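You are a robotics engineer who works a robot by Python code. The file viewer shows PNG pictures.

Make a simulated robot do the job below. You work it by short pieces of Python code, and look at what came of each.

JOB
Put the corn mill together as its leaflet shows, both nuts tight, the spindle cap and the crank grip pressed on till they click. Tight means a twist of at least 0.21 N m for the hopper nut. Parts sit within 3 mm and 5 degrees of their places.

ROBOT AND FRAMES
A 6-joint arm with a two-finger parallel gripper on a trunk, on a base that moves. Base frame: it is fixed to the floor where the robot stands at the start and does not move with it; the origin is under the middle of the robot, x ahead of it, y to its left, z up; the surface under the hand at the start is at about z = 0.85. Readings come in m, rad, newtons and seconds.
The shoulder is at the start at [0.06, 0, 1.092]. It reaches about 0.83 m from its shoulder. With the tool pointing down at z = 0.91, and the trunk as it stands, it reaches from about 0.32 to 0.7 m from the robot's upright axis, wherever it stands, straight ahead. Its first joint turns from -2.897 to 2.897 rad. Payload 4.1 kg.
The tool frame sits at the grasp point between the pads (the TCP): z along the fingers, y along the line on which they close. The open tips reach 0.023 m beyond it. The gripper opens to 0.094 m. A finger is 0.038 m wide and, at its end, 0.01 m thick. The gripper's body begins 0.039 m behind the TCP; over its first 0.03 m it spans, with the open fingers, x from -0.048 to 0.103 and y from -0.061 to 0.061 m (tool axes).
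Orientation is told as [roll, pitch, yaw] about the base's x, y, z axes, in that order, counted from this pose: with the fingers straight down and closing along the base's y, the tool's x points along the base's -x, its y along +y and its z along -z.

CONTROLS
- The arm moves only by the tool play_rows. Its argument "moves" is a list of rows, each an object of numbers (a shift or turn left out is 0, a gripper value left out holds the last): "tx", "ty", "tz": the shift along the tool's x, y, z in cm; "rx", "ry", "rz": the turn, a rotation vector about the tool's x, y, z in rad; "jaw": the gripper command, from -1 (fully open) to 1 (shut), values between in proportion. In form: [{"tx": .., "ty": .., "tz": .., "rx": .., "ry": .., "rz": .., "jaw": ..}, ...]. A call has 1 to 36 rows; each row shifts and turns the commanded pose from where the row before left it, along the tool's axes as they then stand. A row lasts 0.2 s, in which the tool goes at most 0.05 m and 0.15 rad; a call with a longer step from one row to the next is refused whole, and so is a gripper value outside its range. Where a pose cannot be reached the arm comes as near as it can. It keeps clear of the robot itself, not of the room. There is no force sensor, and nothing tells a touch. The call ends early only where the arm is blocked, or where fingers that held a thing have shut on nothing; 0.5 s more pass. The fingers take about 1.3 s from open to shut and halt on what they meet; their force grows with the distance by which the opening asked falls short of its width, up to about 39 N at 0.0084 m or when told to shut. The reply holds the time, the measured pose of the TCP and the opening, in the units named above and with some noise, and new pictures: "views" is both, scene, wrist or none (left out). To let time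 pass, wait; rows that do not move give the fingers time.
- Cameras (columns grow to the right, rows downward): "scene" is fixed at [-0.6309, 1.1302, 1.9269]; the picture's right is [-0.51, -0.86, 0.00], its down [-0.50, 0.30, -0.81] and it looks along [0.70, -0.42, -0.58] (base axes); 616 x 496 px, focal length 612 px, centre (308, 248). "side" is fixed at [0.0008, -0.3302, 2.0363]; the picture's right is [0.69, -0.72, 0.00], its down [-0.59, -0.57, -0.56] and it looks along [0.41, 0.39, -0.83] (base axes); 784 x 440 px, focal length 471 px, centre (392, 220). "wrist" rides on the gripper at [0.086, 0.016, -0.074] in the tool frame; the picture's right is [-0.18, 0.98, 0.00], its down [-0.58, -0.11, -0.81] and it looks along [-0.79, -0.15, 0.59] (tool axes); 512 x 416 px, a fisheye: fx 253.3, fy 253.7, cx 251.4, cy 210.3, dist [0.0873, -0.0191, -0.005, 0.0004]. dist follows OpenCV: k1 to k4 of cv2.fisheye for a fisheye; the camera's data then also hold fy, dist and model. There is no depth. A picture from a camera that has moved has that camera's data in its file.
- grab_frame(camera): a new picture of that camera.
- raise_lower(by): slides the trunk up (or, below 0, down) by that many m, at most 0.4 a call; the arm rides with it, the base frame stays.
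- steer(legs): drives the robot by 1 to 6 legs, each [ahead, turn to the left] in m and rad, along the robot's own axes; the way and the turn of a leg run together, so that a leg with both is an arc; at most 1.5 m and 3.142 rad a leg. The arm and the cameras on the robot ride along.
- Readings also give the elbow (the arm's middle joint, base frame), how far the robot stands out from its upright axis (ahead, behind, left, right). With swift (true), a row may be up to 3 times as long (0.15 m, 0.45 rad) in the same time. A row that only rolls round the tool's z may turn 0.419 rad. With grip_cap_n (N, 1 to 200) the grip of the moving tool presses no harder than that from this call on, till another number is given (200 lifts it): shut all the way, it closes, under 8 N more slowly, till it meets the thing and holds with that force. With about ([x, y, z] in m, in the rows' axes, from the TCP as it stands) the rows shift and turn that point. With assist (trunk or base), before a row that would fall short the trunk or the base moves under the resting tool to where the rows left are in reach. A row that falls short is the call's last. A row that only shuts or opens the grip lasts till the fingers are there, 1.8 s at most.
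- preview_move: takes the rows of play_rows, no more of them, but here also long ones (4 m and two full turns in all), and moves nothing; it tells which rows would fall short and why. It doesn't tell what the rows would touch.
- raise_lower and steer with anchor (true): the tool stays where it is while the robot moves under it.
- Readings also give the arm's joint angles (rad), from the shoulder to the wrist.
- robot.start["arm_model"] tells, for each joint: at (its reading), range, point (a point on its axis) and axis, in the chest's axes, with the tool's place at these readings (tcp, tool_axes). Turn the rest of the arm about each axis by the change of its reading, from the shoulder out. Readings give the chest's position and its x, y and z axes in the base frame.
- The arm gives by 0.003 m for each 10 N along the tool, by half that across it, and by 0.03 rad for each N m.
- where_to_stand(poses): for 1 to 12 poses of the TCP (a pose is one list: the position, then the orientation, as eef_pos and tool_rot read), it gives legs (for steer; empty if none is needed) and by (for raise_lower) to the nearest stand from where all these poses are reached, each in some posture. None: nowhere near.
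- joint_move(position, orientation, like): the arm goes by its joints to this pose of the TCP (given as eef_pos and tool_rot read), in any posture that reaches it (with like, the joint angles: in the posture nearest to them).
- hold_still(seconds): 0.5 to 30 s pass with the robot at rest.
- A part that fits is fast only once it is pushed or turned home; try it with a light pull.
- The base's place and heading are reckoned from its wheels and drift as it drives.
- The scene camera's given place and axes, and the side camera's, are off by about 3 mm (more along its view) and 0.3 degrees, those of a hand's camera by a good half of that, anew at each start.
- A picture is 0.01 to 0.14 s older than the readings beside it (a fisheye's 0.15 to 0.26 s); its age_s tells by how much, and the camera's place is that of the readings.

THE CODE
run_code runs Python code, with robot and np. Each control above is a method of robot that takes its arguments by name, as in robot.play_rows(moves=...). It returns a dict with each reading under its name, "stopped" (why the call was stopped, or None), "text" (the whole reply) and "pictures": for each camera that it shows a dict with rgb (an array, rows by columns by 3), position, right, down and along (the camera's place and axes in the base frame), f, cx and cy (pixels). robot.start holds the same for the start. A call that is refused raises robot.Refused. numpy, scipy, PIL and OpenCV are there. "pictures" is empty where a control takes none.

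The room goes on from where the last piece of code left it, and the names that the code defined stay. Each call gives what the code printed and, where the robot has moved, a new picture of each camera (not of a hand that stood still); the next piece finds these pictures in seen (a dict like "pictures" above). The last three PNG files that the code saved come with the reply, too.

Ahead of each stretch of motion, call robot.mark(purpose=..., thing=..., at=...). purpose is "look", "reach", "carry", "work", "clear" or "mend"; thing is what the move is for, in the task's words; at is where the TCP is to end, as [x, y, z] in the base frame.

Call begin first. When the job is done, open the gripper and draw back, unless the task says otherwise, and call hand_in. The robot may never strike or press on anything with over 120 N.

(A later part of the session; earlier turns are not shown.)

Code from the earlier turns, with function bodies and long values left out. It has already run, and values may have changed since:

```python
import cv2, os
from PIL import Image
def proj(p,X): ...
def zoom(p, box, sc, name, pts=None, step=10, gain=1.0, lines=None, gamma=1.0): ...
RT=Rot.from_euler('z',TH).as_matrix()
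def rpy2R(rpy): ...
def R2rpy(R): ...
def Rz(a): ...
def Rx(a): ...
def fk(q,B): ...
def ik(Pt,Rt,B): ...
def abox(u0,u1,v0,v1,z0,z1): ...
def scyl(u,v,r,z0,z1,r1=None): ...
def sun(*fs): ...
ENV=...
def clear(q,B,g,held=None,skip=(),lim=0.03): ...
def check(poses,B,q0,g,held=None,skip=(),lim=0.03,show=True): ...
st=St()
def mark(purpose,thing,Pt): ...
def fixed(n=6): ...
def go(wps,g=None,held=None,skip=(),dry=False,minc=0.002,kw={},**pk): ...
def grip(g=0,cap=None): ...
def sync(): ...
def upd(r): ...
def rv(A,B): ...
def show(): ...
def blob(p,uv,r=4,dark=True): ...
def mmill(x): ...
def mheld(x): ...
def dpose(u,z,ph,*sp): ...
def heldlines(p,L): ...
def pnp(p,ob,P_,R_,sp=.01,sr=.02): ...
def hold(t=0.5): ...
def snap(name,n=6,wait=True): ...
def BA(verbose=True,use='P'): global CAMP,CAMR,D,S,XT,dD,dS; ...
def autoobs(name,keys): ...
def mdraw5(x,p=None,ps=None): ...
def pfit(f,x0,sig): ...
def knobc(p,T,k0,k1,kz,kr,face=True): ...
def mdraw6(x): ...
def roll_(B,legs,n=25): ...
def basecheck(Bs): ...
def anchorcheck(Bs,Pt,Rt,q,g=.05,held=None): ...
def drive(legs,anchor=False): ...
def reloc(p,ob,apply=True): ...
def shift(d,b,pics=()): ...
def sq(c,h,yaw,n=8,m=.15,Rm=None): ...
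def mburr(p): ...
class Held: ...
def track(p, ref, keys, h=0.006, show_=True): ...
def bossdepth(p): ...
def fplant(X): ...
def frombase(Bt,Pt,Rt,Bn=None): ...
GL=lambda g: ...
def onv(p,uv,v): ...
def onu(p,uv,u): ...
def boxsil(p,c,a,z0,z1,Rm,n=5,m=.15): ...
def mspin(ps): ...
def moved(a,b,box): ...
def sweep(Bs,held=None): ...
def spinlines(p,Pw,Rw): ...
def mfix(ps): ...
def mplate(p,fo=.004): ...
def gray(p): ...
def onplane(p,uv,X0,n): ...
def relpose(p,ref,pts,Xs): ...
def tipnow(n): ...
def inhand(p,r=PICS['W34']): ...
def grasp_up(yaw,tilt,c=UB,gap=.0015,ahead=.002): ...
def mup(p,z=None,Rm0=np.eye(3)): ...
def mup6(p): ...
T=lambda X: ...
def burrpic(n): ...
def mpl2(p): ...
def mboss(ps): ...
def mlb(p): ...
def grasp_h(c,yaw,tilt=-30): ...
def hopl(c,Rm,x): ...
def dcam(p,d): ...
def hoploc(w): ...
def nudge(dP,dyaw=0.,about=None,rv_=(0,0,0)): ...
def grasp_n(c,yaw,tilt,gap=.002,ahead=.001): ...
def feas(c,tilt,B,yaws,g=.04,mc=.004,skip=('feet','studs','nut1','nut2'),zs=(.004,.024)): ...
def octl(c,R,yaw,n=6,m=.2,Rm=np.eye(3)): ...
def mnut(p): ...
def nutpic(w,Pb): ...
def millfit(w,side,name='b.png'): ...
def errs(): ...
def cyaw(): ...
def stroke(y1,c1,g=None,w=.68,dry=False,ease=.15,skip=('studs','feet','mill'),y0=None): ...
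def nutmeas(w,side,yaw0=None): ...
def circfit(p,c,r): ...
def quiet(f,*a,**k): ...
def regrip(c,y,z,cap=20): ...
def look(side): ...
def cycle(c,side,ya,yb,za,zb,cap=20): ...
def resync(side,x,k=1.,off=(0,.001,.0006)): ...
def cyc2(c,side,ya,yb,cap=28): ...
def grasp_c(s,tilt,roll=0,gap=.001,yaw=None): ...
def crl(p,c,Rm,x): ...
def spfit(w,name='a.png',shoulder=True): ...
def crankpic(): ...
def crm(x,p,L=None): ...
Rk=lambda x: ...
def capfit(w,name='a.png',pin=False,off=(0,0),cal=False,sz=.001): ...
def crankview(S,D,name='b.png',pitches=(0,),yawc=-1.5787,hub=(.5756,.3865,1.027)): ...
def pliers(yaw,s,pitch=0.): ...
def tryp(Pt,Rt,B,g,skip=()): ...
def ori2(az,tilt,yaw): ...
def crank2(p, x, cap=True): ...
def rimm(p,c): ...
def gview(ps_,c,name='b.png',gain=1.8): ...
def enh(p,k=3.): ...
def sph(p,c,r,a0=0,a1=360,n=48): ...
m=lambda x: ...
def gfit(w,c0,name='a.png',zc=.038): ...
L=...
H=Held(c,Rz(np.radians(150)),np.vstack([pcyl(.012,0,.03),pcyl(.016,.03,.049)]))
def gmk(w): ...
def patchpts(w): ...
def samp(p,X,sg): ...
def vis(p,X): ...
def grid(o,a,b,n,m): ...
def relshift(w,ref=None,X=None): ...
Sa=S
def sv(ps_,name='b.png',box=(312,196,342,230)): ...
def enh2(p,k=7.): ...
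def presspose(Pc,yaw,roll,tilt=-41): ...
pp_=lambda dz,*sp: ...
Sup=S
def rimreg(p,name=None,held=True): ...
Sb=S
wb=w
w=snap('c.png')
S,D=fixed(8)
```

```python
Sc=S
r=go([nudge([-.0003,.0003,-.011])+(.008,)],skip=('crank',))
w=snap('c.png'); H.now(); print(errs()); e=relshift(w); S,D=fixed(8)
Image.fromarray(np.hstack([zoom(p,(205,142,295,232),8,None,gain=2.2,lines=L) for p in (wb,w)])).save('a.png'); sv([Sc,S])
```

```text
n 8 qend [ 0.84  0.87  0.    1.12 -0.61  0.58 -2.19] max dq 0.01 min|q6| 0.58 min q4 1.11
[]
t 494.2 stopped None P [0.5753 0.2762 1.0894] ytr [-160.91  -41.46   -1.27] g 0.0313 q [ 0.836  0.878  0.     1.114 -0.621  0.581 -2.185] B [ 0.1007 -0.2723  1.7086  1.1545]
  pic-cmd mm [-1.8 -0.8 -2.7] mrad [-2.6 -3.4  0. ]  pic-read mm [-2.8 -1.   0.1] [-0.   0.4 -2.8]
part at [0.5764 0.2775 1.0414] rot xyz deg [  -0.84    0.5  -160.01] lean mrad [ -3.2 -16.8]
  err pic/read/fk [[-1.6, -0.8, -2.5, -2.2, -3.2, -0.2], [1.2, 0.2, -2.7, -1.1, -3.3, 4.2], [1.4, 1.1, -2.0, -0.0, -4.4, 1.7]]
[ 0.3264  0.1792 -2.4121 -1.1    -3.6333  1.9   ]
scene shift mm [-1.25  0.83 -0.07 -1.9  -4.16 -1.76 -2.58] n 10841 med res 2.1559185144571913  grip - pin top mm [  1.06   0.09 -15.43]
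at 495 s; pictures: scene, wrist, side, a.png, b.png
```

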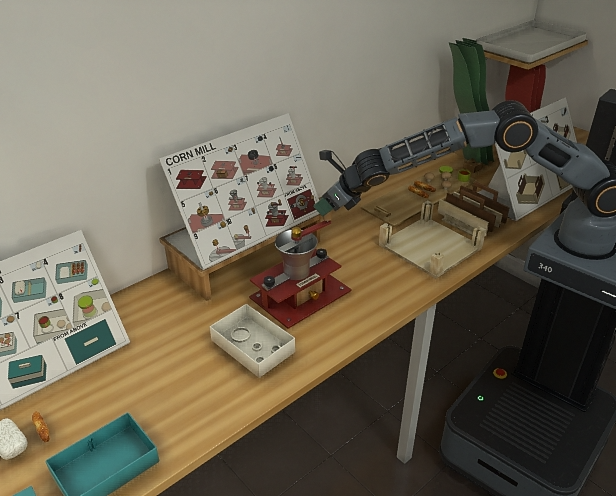

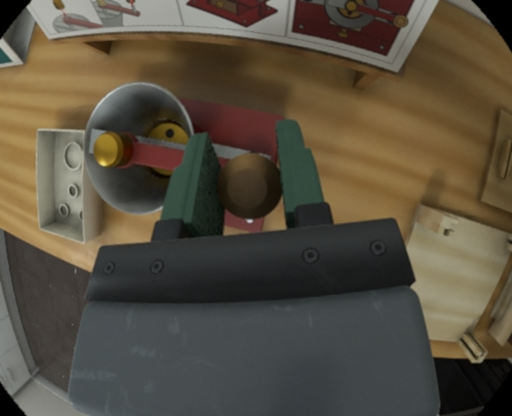

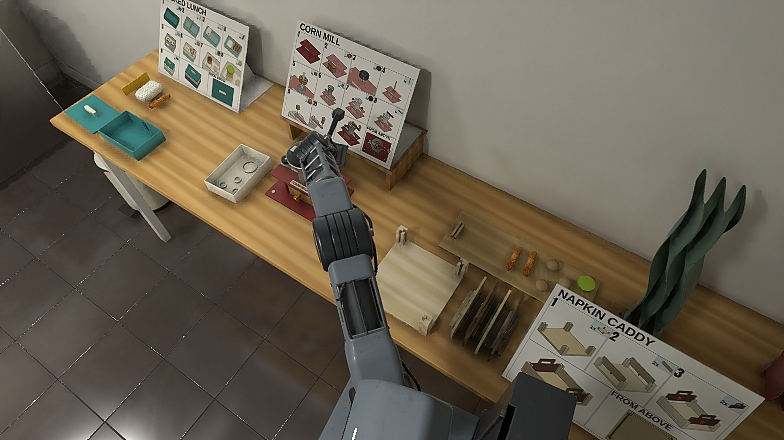

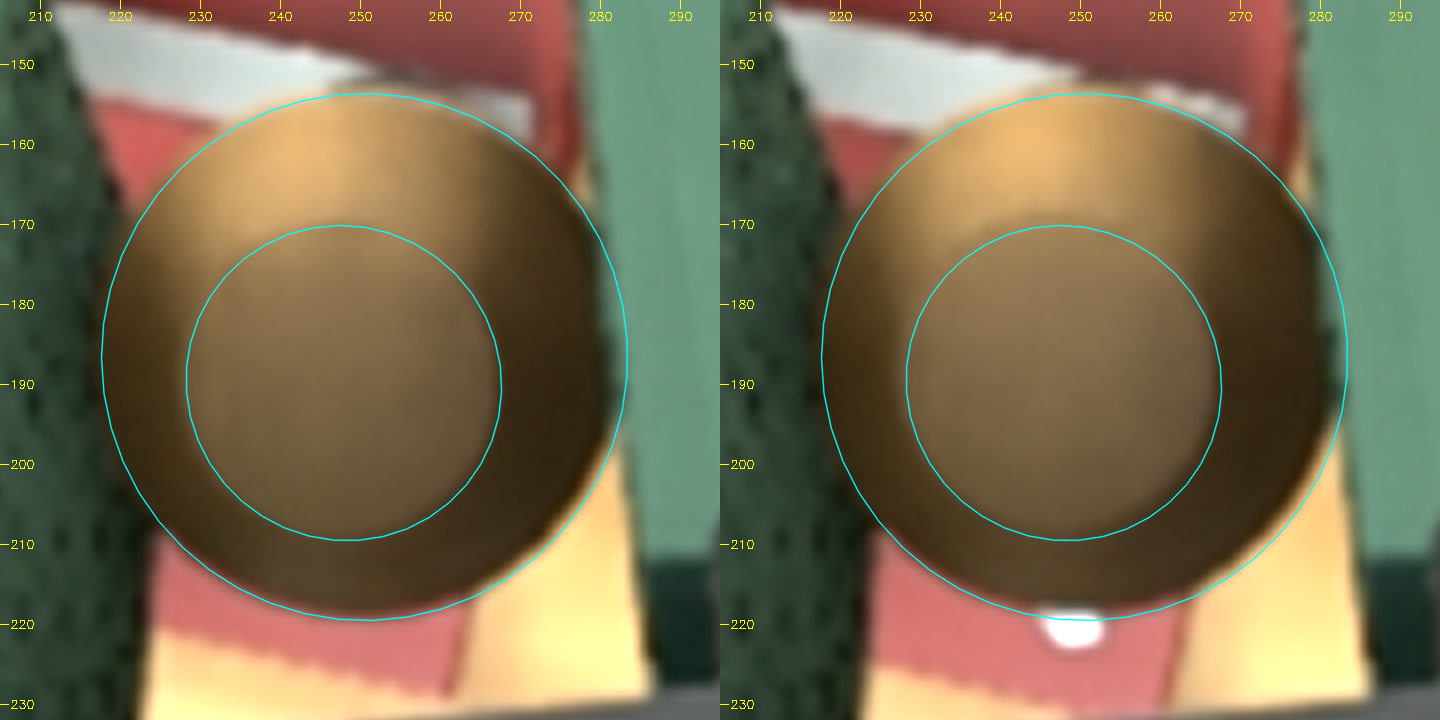

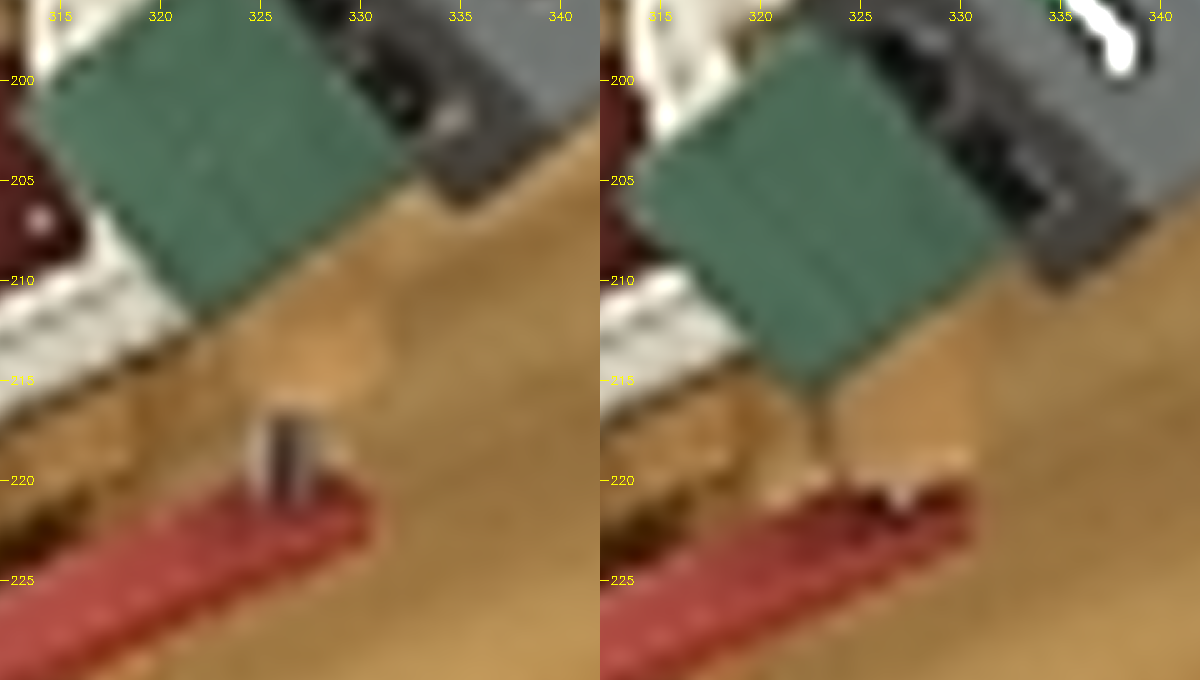

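```python
Sc=S
r=go([nudge([0,0,-.0045])+(.006,)],skip=('crank',))
w=snap('c.png'); H.now(); print(errs()); e=relshift(w); S,D=fixed(8)
Image.fromarray(np.hstack([zoom(p,(205,142,295,232),8,None,gain=2.2,lines=L) for p in (wb,w)])).save('a.png'); sv([Sc,S])
GC=np.array([.5775,.277]); ENV['grip']=sun(scyl(*GC,.012,1.035,1.066),scyl(*GC,.016,1.064,1.087))
ENV['crank']=sun(abox(.568,.586,.269,.40,1.024,1.037))
for s in (1,-1):
  for dz in (30,45,60):
    Rt=pliers(dz,s); print(s,dz,tryp(np.r_[GC,1.055]-Rt[:,2]*.004,Rt,st.B,.094,()))
```

```text
n 5 qend [ 0.84  0.87  0.    1.12 -0.62  0.58 -2.18] max dq 0.01 min|q6| 0.58 min q4 1.12
[]
t 495.9 stopped None P [0.5765 0.278  1.0868] ytr [-160.89  -41.41   -1.27] g 0.0313 q [ 0.834  0.887  0.     1.108 -0.627  0.579 -2.18 ] B [ 0.1007 -0.2724  1.7086  1.1545]
  pic-cmd mm [-0.6  1.  -0.9] mrad [-2.9 -2.6  0.3]  pic-read mm [-0.8 -0.8  1.2] [-0.3  1.2 -2.5]
part at [0.5774 0.2791 1.0384] rot xyz deg [  -0.82    0.46 -159.97] lean mrad [ -2.6 -16.1]
  err pic/read/fk [[-0.7, 0.8, -1.0, -2.9, -2.6, 0.6], [0.2, 1.6, -2.1, -2.6, -3.7, 2.8], [1.4, 2.6, -2.1, -1.5, -4.4, 2.0]]
[ 0.2891  1.6532 -1.7378 -2.3333 -3.5667  1.8   ]
scene shift mm [-0.43  1.53  0.33 -1.44 -5.55  1.   -2.09] n 10658 med res 2.312138104679029  grip - pin top mm [  1.19   0.98 -18.83]
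1 30 [([0.83, 0.98, 0.0, 1.49, -2.7, 0.95, -1.84], {('fing', 'crank'): np.float64(0.016), ('fing', 'grip'): np.float64(0.015)}), ([0.83, 0.98, 0.0, 1.49, 0.45, -0.95, 1.3], {('fing', 'crank'): np.float64(0.016), ('fing', 'grip'): np.float64(0.015)})]
1 45 ['lim[0.92, 0.96, 0.0, 1.53, -3.13, 0.93, -1.58]', ([0.92, 0.96, 0.0, 1.53, 0.01, -0.93, 1.57], {('fing', 'crank'): np.float64(0.016), ('fing', 'grip'): np.float64(0.015)})]
1 60 [([1.01, 0.98, 0.0, 1.49, 2.71, 0.95, -1.31], {('fing', 'crank'): np.float64(0.016), ('fing', 'grip'): np.float64(0.015)}), ([1.01, 0.98, 0.0, 1.49, -0.43, -0.95, 1.83], {('fing', 'crank'): np.float64(0.016), ('fing', 'grip'): np.float64(0.015)})]
-1 30 [([0.83, 0.98, 0.0, 1.49, -2.7, 0.95, 1.3], {('fing', 'crank'): np.float64(0.016), ('fing', 'grip'): np.float64(0.015)}), ([0.83, 0.98, 0.0, 1.49, 0.45, -0.95, -1.84], {('fing', 'crank'): np.float64(0.016), ('fing', 'grip'): np.float64(0.015)})]
-1 45 ['lim[0.92, 0.96, 0.0, 1.53, -3.13, 0.93, 1.57]', ([0.92, 0.96, 0.0, 1.53, 0.01, -0.93, -1.58], {('fing', 'crank'): np.float64(0.016), ('fing', 'grip'): np.float64(0.015)})]
-1 60 [([1.01, 0.98, 0.0, 1.49, 2.71, 0.95, 1.83], {('fing', 'crank'): np.float64(0.016), ('fing', 'grip'): np.float64(0.015)}), ([1.01, 0.98, 0.0, 1.49, -0.43, -0.95, -1.31], {('fing', 'crank'): np.float64(0.016), ('fing', 'grip'): np.float64(0.015)})]
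at 496 s; pictures: scene, wrist, side, a.png, b.png
```

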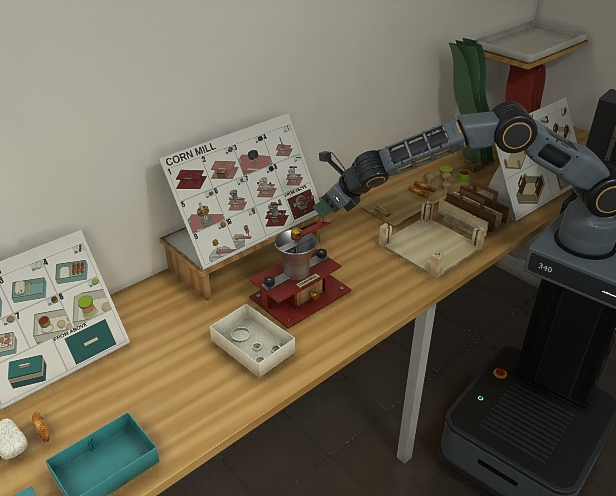

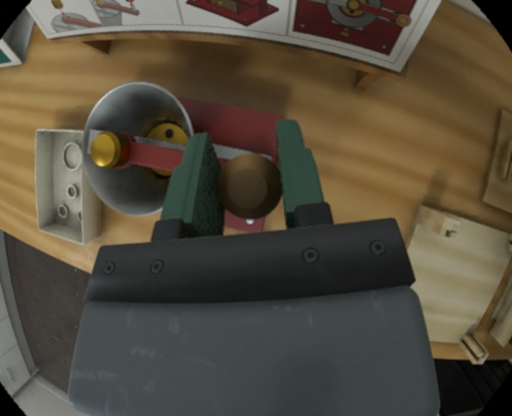

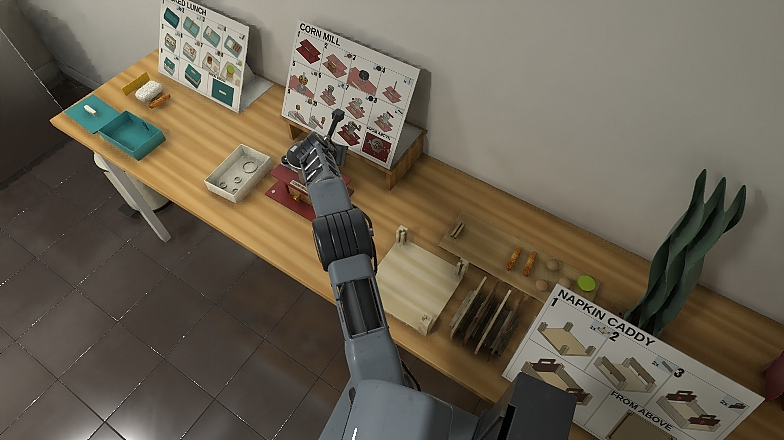

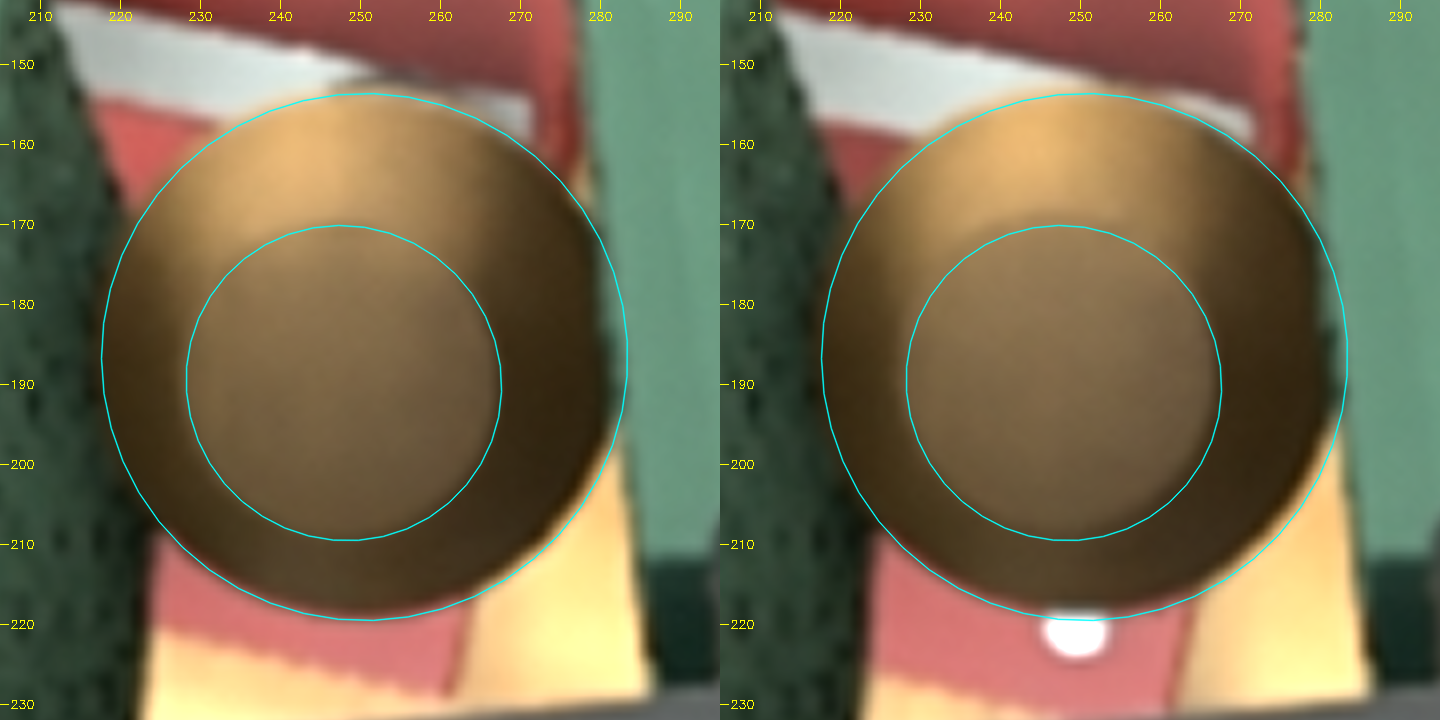

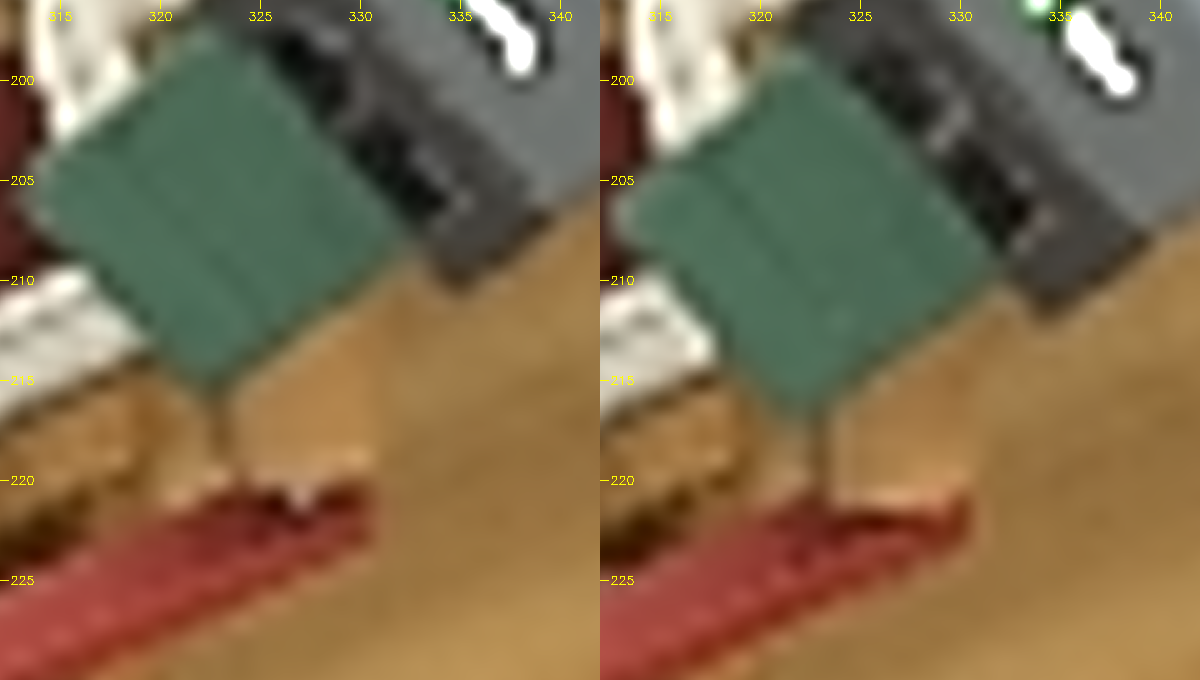

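```python
Pb=st.cP-.085*st.cR[:,2]; Rb_=st.cR
g0=st.g; st.g=.046
ps=go([(Pb,Rb_,.12)],g=.094,dry=True); st.g=g0
ok,qb,_=check(ps,st.B,st.q,.094,show=False)
Rp=Rx(.008)@pliers(48,-1); Ppl=np.r_[GC,1.056]-Rp[:,2]*.004; Ppre=Ppl-.075*Rp[:,2]
qp=ik(Ppre,Rp,st.B)[1]; print(qb,qp)
ww={}
for t in np.linspace(0,1,21):
    q=qb*(1-t)+qp*t
    for k,d_ in clear(q,st.B,.094,None,lim=.06).items(): ww[k]=min(ww.get(k,1),round(d_,3))
    if round(t*20)%4==0: print(fk(q,st.B)['P'])
print(ww)
```

```text
n 6 qend [ 0.79  0.63  0.    1.36 -0.64  0.62 -2.13] max dq 0.07 min|q6| 0.58 min q4 1.12
[(('fing', 'grip'), (0.0065, 0)), (('fing', 'crank'), (0.0213, 0)), (('body', 'grip'), (0.0291, 0))]
[ 0.7856  0.6274  0.      1.3552 -0.6428  0.6165 -2.1294] [ 0.946   0.8201  0.      1.8652 -0.0835 -1.1219 -1.5287]
[0.5248 0.2566 1.1514]
[0.5203 0.2784 1.1076]
[0.5168 0.2874 1.0787]
[0.5172 0.2811 1.0625]
[0.5212 0.258  1.0558]
[0.5246 0.2183 1.0555]
{('fing', 'grip'): np.float64(0.011), ('fing', 'crank'): np.float64(0.015), ('body', 'grip'): np.float64(0.05)}
at 496 s; pictures: none, as the robot has not moved
```

```python
Pb=st.cP-.11*st.cR[:,2]+[-.012,-.015,-.01]; Ppre=Ppl-.095*Rp[:,2]
wpsB=[(st.cP-.05*st.cR[:,2],st.cR,.1),(Pb,Rb_,.15)]
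g0=st.g; st.g=.046
ps=go(wpsB,g=.094,dry=True,blend=.02); st.g=g0
ok,qb,_=check(ps,st.B,st.q,.094,show=False)
qp=ik(Ppre,Rp,st.B)[1]; print(qb,qp)
ww={}
for t in np.linspace(0,1,21):
    q=qb*(1-t)+qp*t
    for k,d_ in clear(q,st.B,.094,None,lim=.07).items(): ww[k]=min(ww.get(k,1),round(d_,3))
    if round(t*20)%4==0: print(fk(q,st.B)['P'])
print(ww)
```

```text
n 8 qend [ 0.77  0.51  0.    1.52 -0.69  0.59 -2.06] max dq 0.1 min|q6| 0.58 min q4 1.12
[(('fing', 'grip'), (0.0065, 0)), (('fing', 'crank'), (0.0213, 0)), (('body', 'grip'), (0.0291, 0))]
[ 0.7673  0.511   0.      1.5163 -0.6941  0.5916 -2.0577] [ 0.9496  0.7876  0.      1.945  -0.0856 -1.1691 -1.5314]
[0.4974 0.2356 1.1602]
[0.4929 0.2599 1.113 ]
[0.4908 0.271  1.0819]
[0.4945 0.2664 1.0646]
[0.503  0.2438 1.0569]
[0.5113 0.2034 1.0554]
{('fing', 'grip'): np.float64(0.035), ('fing', 'crank'): np.float64(0.044)}
at 496 s; pictures: none, as the robot has not moved
```

```python
mark('clear','crank grip',Pb)
r=grip(.05,cap=20); print(st.g)
assert st.g>.043
r=go(wpsB,g=.094,blend=.02)
w=snap('c.png'); S,D=fixed(8)
Image.fromarray(np.hstack([zoom(p,(280,198,338,245),13,None,gain=1.5,step=5) for p in (Sup,S)])).save('b.png')
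zoom(w,(110,10,330,160),5,'a.png',gain=1.6,step=20)
```

```text
t 497.2 stopped None P [0.5763 0.2781 1.0866] ytr [-160.85  -41.41   -1.27] g 0.0503 q [ 0.834  0.887  0.     1.108 -0.627  0.579 -2.178] B [ 0.1007 -0.2723  1.7086  1.1545]
  pic-cmd mm [-0.9  1.1 -1.1] mrad [-2.9 -2.5  1. ]  pic-read mm [-0.8 -0.8  1.2] [-0.3  1.2 -3.9]
0.0503
n 8 qend [ 0.77  0.51  0.    1.52 -0.69  0.59 -2.06] max dq 0.1 min|q6| 0.58 min q4 1.12
[(('fing', 'grip'), (0.0086, 0)), (('fing', 'crank'), (0.0213, 0)), (('body', 'grip'), (0.0291, 0))]
t 499.0 stopped None P [0.4975 0.2352 1.1581] ytr [-160.52  -41.24   -0.95] g 0.0941 q [ 0.768  0.52   0.     1.508 -0.693  0.593 -2.066] B [ 0.1006 -0.2723  1.7086  1.1544]
  pic-cmd mm [ 0.1 -0.4 -2.1] mrad [-7.8 -1.1  3.1]  pic-read mm [-0.3 -1.7 -0.7] [-2.8  0.3 -2.5]
at 500 s; pictures: scene, wrist, side, b.png, a.png
```

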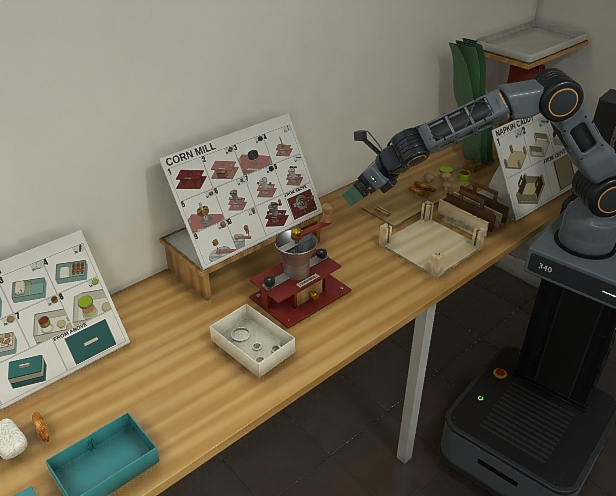

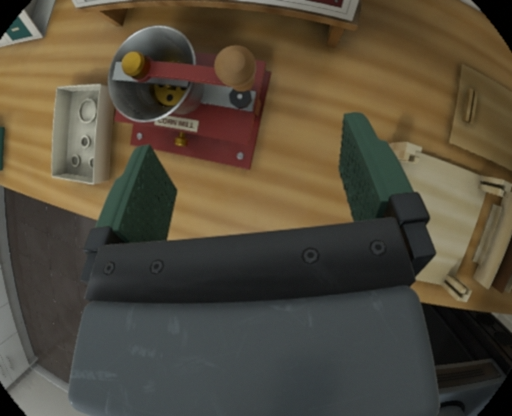

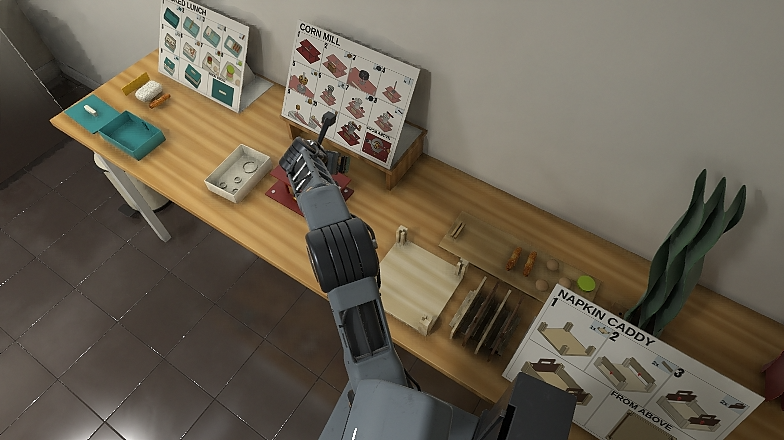

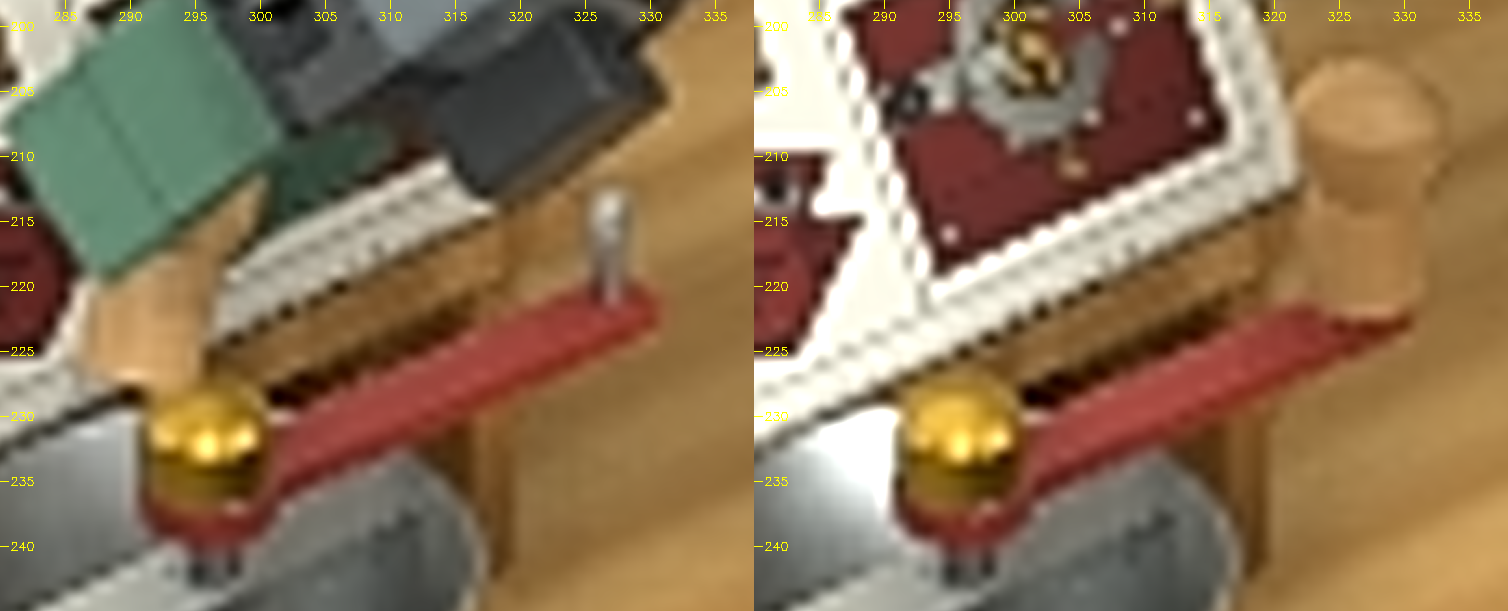

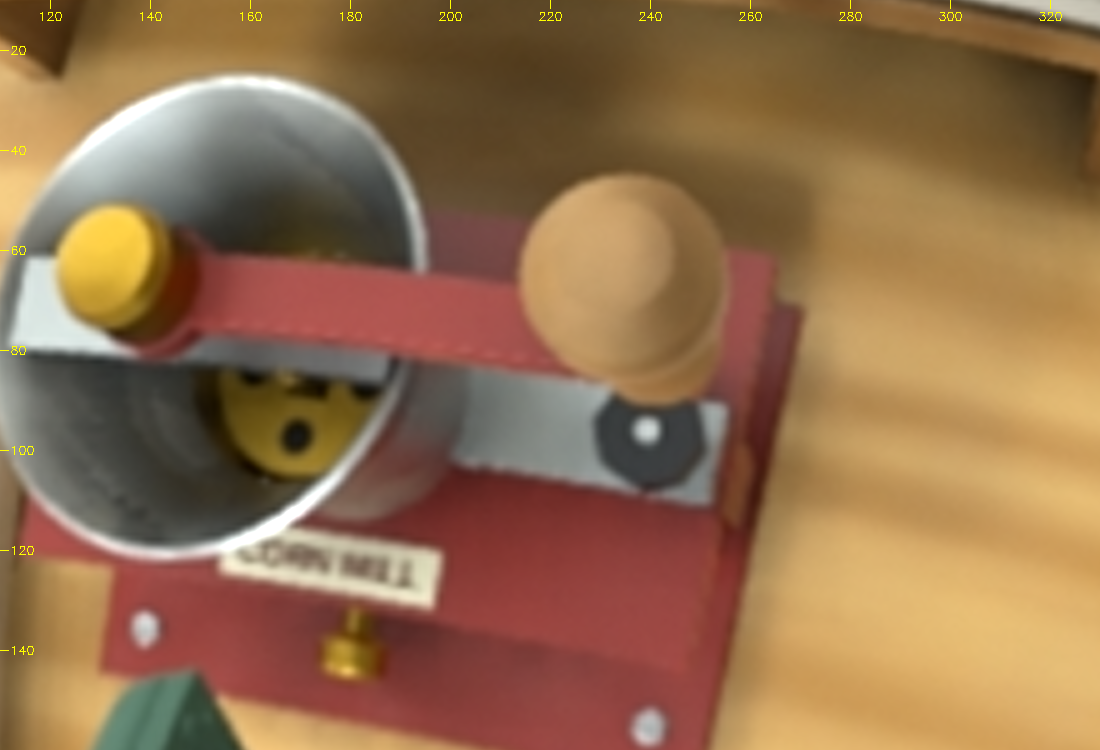

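```python
Sloose=S; wloose=w
def jmove(Pt,Rt,like):
    M=RT@Rz(-st.yaw); r=robot.joint_move(position=[float(a) for a in M@(Pt-st.off)],orientation=[float(a) for a in R2rpy(M@Rt)],like=[float(a) for a in like]); upd(r)
    st.cP,st.cR=np.array(Pt),Rt
    if r['stopped']: print(r['text']); sync()
    show(); return r
M=RT@Rz(-st.yaw); print(np.abs(rpy2R(R2rpy(M@Rp))-M@Rp).max(), M@(st.rP-st.off), st.r['eef_pos'])
mark('reach','crank grip',Ppl)
r=jmove(Ppre,Rp,qp)
w=snap('c.png'); S,D=fixed(6)
Image.fromarray(np.rot90(np.clip(w['fl']*1.4,0,255).astype(np.uint8),-1)).resize((832,1024),Image.BICUBIC).save('a.png')
```

```text
2.220446049250313e-16 [0.4445 0.3268 1.1588] [0.4445, 0.3268, 1.1588]
t 502.2 stopped None P [0.509  0.2014 1.0538] ytr [138.09   0.14 -90.07] g 0.0941 q [ 0.949  0.789  0.     1.943 -0.082 -1.166 -1.536] B [ 0.1006 -0.2723  1.7086  1.1545]
  pic-cmd mm [-2.3 -2.  -1.6] mrad [-5.5  1.   1.5]  pic-read mm [-3.1 -1.8 -2. ] [0.1 3.2 3.5]
at 503 s; pictures: scene, wrist, side, a.png
```

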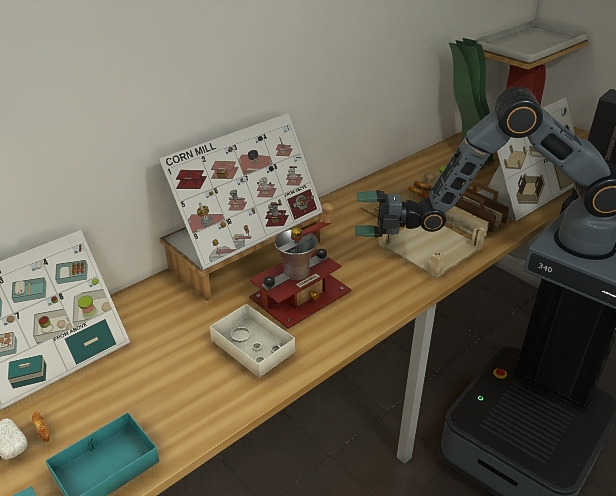

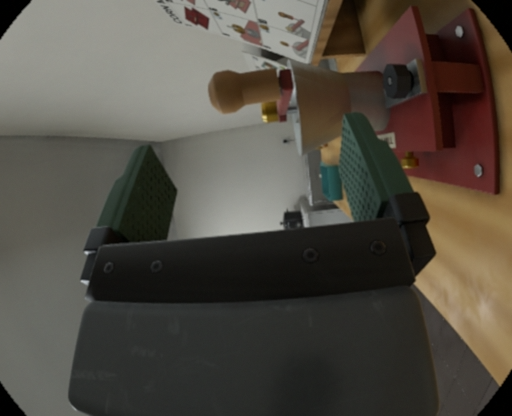

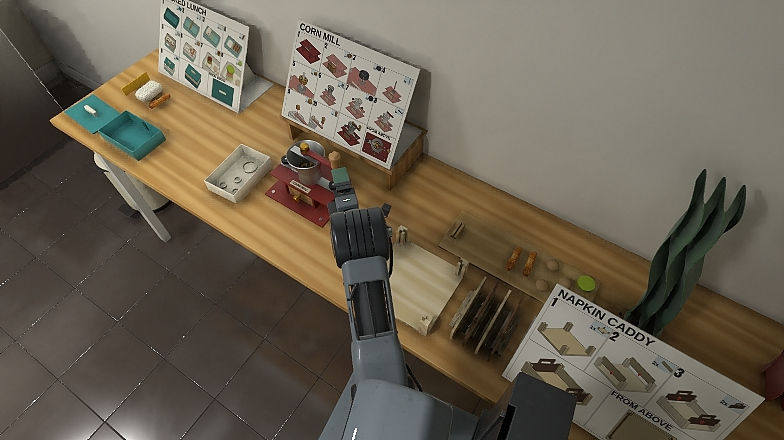

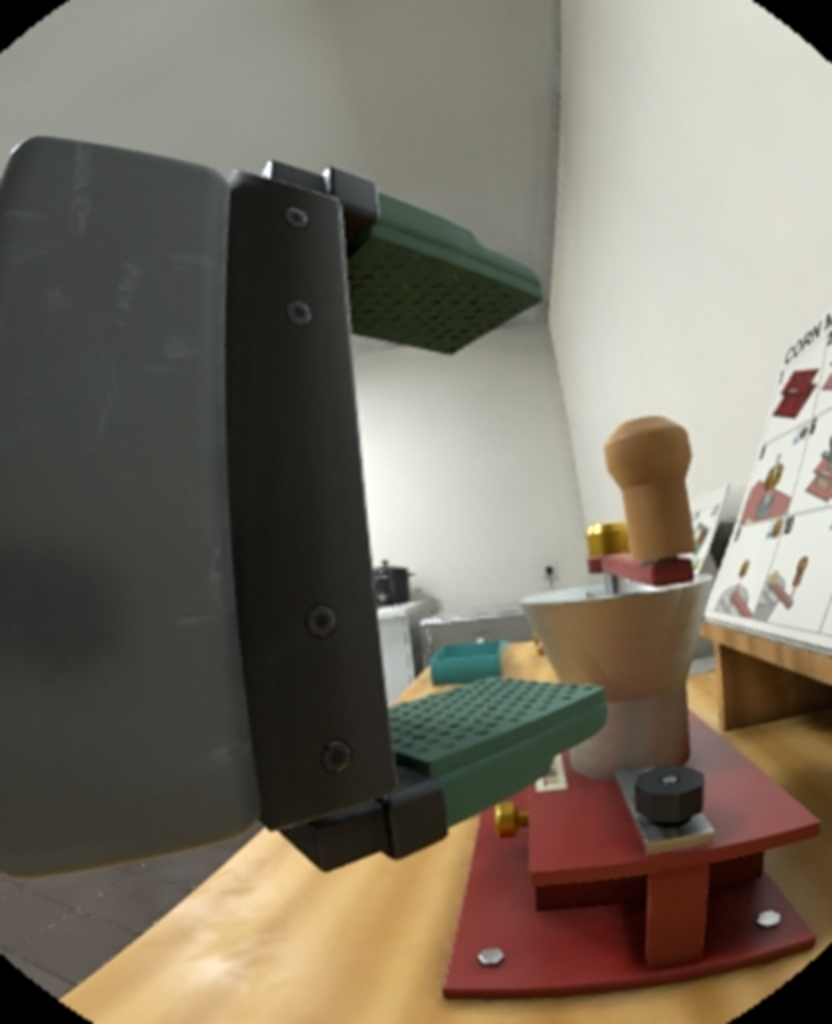

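```python
def sideview(p,c,name=None,z0=1.01,z1=1.095,hw=.03,res=.0001,gain=1.6,gamma=.8,marks=()):
    c=np.r_[c[:2],0]; d=(c-p['position'])*[1,1,0]; d/=np.linalg.norm(d); ex=np.array([d[1],-d[0],0])
    xs=np.arange(-hw,hw,res); zs=np.arange(z1,z0,-res); X=c+xs[None,:,None]*ex+zs[:,None,None]*np.array([0,0,1.])
    uv=proj(p,X.reshape(-1,3)).reshape(len(zs),len(xs),2).astype(np.float32)
    im=cv2.remap(p['fl'].astype(np.float32),uv[...,0],uv[...,1],cv2.INTER_CUBIC); im=np.ascontiguousarray((255*np.clip(im*gain/255,0,1)**gamma).astype(np.uint8))
    for z in np.arange(np.ceil(z0*1000),z1*1000):
        y=int(round((z1-z/1000)/res)); cv2.line(im,(0,y),(14 if z%5==0 else 6,y),(255,255,0),1)
        if z%5==0: cv2.putText(im,str(int(z)),(16,y+4),0,.4,(0,0,255),1)
    for x in np.arange(-25,26,5):
        X_=int(round((x/1000+hw)/res)); cv2.line(im,(X_,0),(X_,10),(0,0,255),1); cv2.putText(im,str(x),(X_-8,22),0,.4,(0,0,255),1)
    for z in marks: y=int(round((z1-z)/res)); cv2.line(im,(0,y),(im.shape[1],y),(0,255,255),1)
    if name: Image.fromarray(im).save(name)
    return im
wl1=w; print(w['position'])
sideview(w,GC,'a.png',res=.00008)
zoom(w,(195,50,330,135),9,'b.png',gain=1.6,step=10)
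```

```text
[0.5243 0.0891 1.0369]
at 503 s; pictures: a.png, b.png
```

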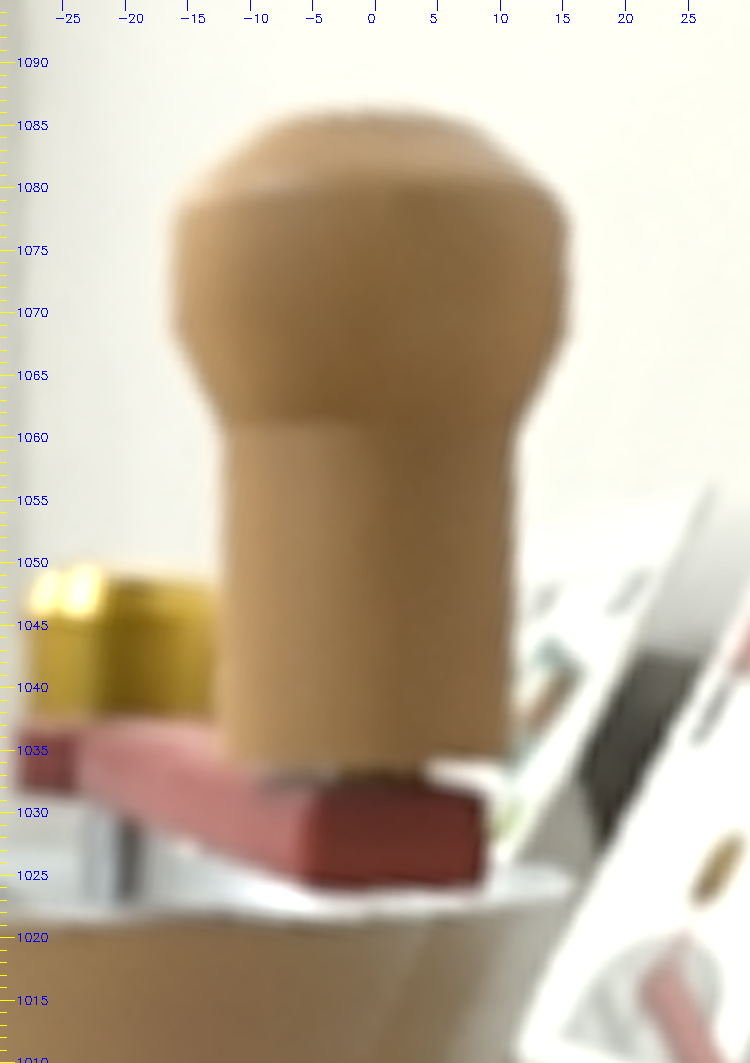

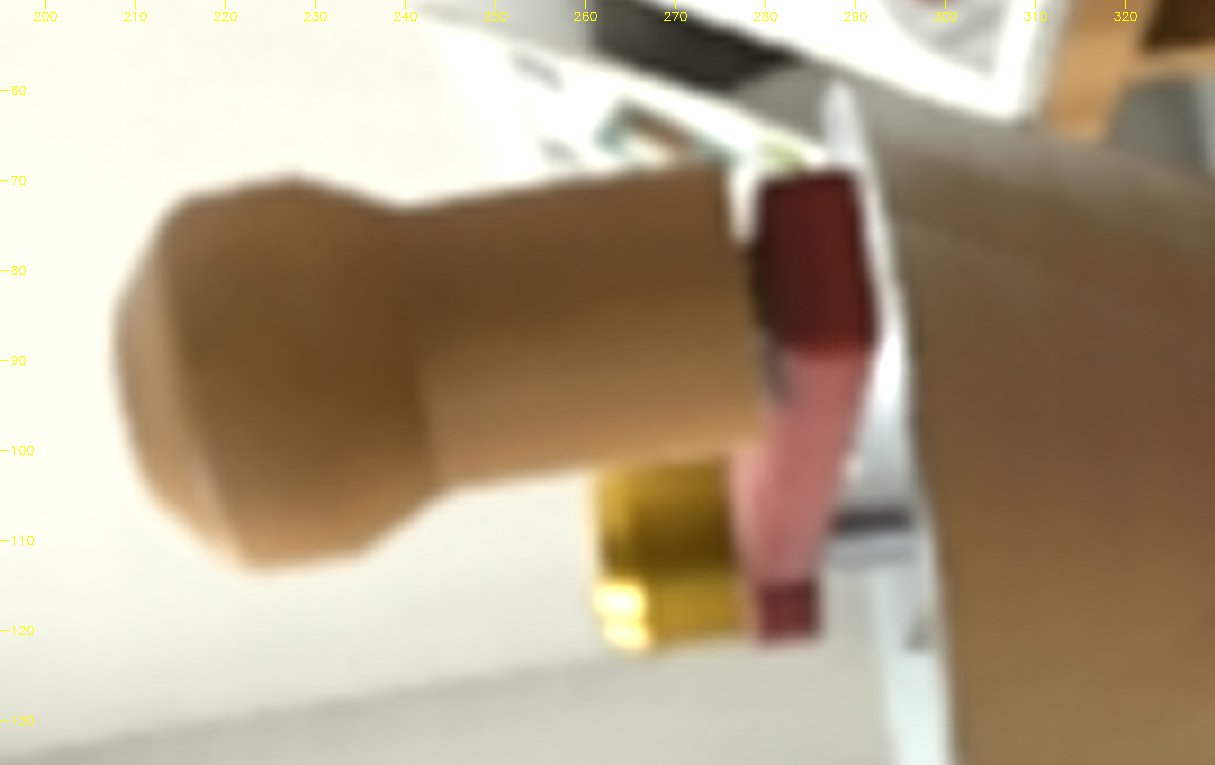

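```python
ENV['grip']=sun(scyl(*GC,.012,1.034,1.062),scyl(*GC,.016,1.062,1.0845))
Ppl2=Ppl+[.0005,.0005,.0005]
mark('reach','crank grip',Ppl2)
r=go([(Ppl2,Rp,.08)],g=.08,minc=.006)
w=snap('c.png'); print(w['P'],st.cP,st.rP,fk(st.q,st.B)['P'],st.g); wl2=w
sideview(w,GC,'a.png',res=.00008,marks=(w['P'][2],w['P'][2]+.03,w['P'][2]-.03))
Image.fromarray(np.rot90(np.clip(w['fl']*1.4,0,255).astype(np.uint8),-1)).resize((832,1024),Image.BICUBIC).save('b.png')
```

```text
n 8 qend [ 0.94  0.97  0.    1.53 -0.08 -0.93 -1.52] max dq 0.07 min|q6| 0.93 min q4 1.53
[(('fing', 'crank'), (0.0073, 7)), (('fing', 'grip'), (0.0119, 7)), (('fing', 'hopper'), (0.0251, 7)), (('body', 'grip'), (0.0264, 7)), (('body', 'crank'), (0.0298, 7))]
t 504.9 stopped None P [0.5741 0.2735 1.0551] ytr [138.     0.46 -90.13] g 0.0785 q [ 0.934  0.969  0.     1.525 -0.079 -0.929 -1.515] B [ 0.1007 -0.2723  1.7086  1.1545]
  pic-cmd mm [-1.2 -1.  -1.4] mrad [-0.9  4.4  0.1]  pic-read mm [-0.1 -0.9 -1.2] [-2.7 -0.2  0.1]
[0.5741 0.2735 1.0551] [0.5753 0.2745 1.0565] [0.5743 0.2744 1.0563] [0.5754 0.2753 1.0553] 0.0785
at 505 s; pictures: scene, wrist, side, a.png, b.png
```

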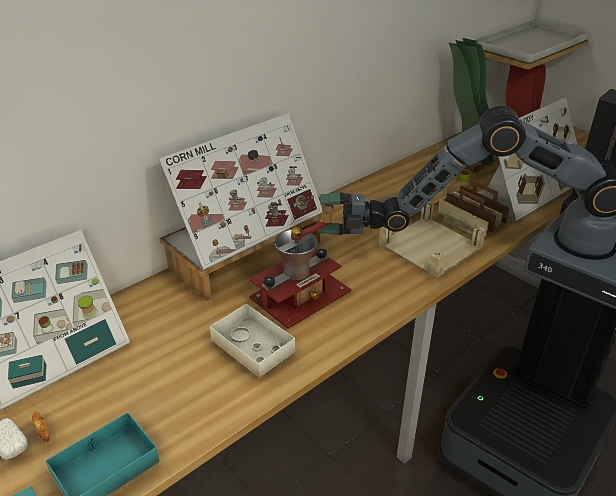

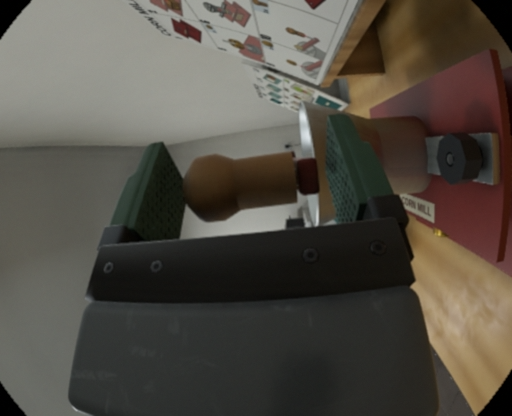

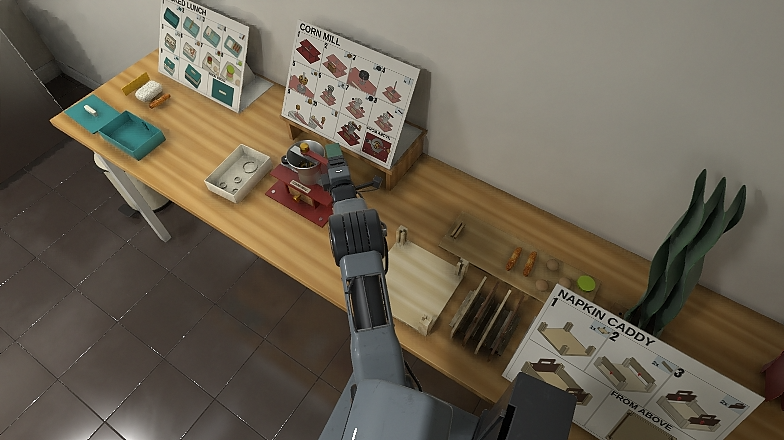

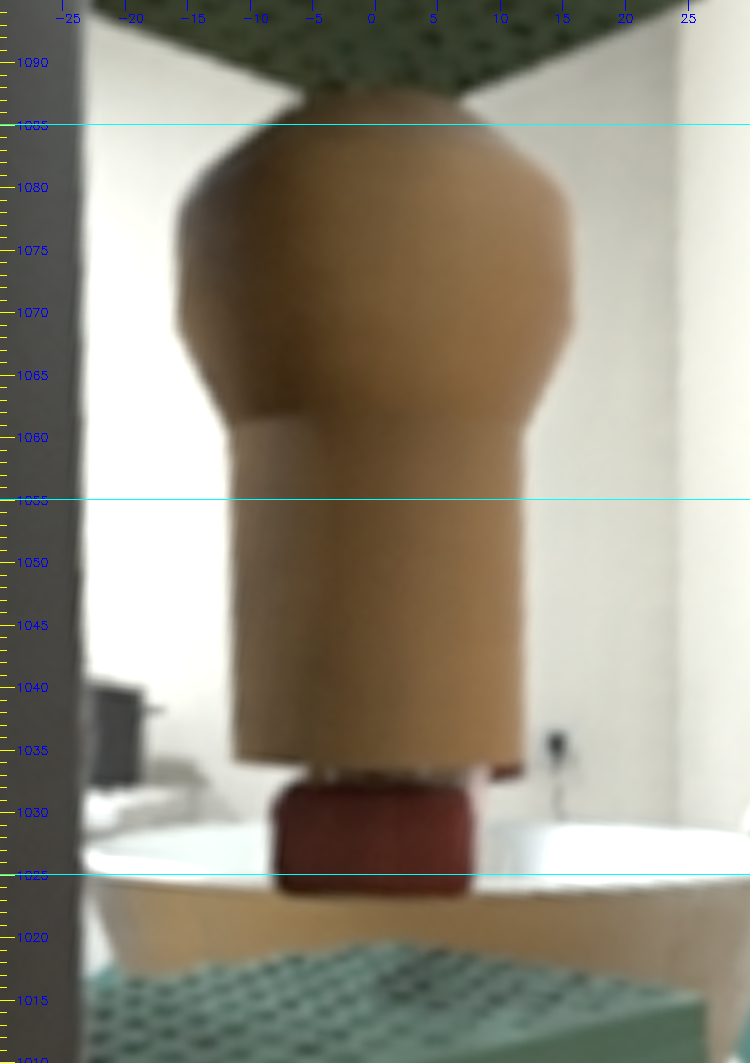

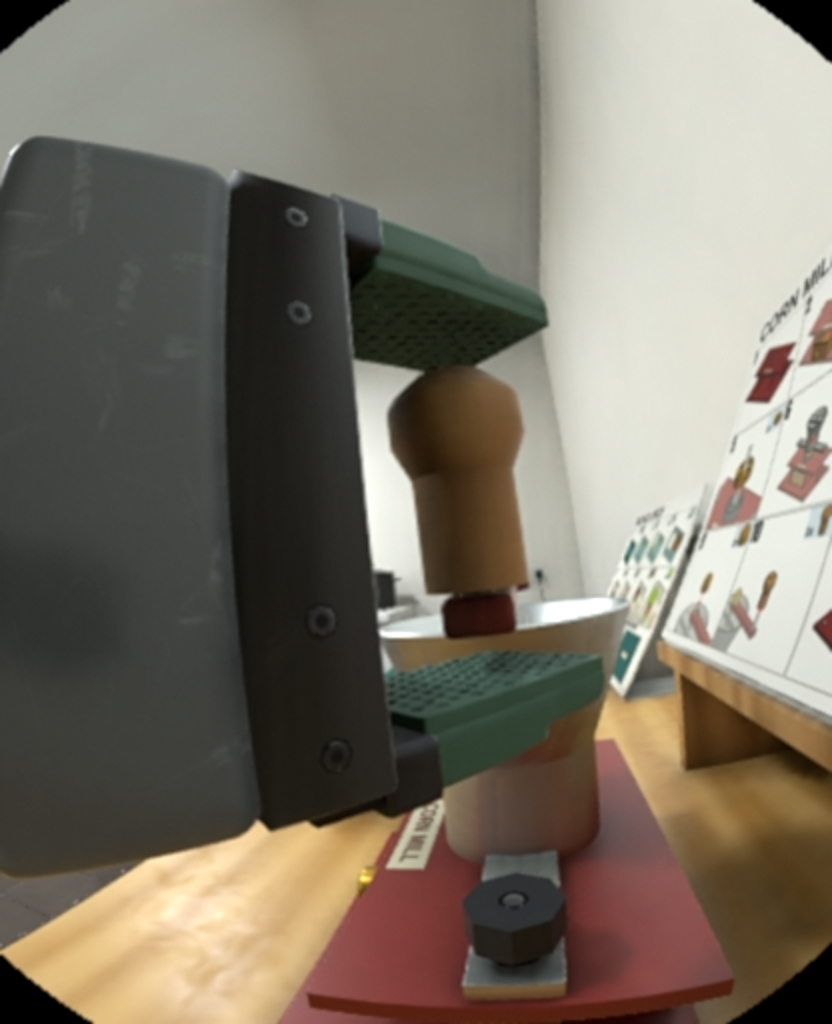

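```python
mark('work','crank grip',Ppl2)
r=grip(0,cap=4)
w=snap('c.png'); print(w['P'],st.cP,st.rP,fk(st.q,st.B)['P'],st.g); wl3=w; S,D=fixed(6)
Image.fromarray(np.hstack([sideview(p,GC,None,res=.00008) for p in (wl2,w)])).save('a.png')
Image.fromarray(np.hstack([zoom(p,(280,198,338,245),13,None,gain=1.5,step=5) for p in (Sloose,S)])).save('b.png')
```

```text
t 510.6 stopped None P [0.5744 0.2736 1.0545] ytr [137.99   0.44 -90.03] g 0.0591 q [ 0.934  0.969  0.     1.525 -0.079 -0.927 -1.517] B [ 0.1007 -0.2722  1.7086  1.1545]
  pic-cmd mm [-0.9 -0.9 -2. ] mrad [-2.4  5.3 -0.1]  pic-read mm [-0.2 -0.9 -1.3] [ 0.7  1.6 -0.2]
[0.5744 0.2736 1.0545] [0.5753 0.2745 1.0565] [0.5746 0.2745 1.0558] [0.5754 0.2754 1.0549] 0.0591
at 524 s; pictures: scene, wrist, side, a.png, b.png
```

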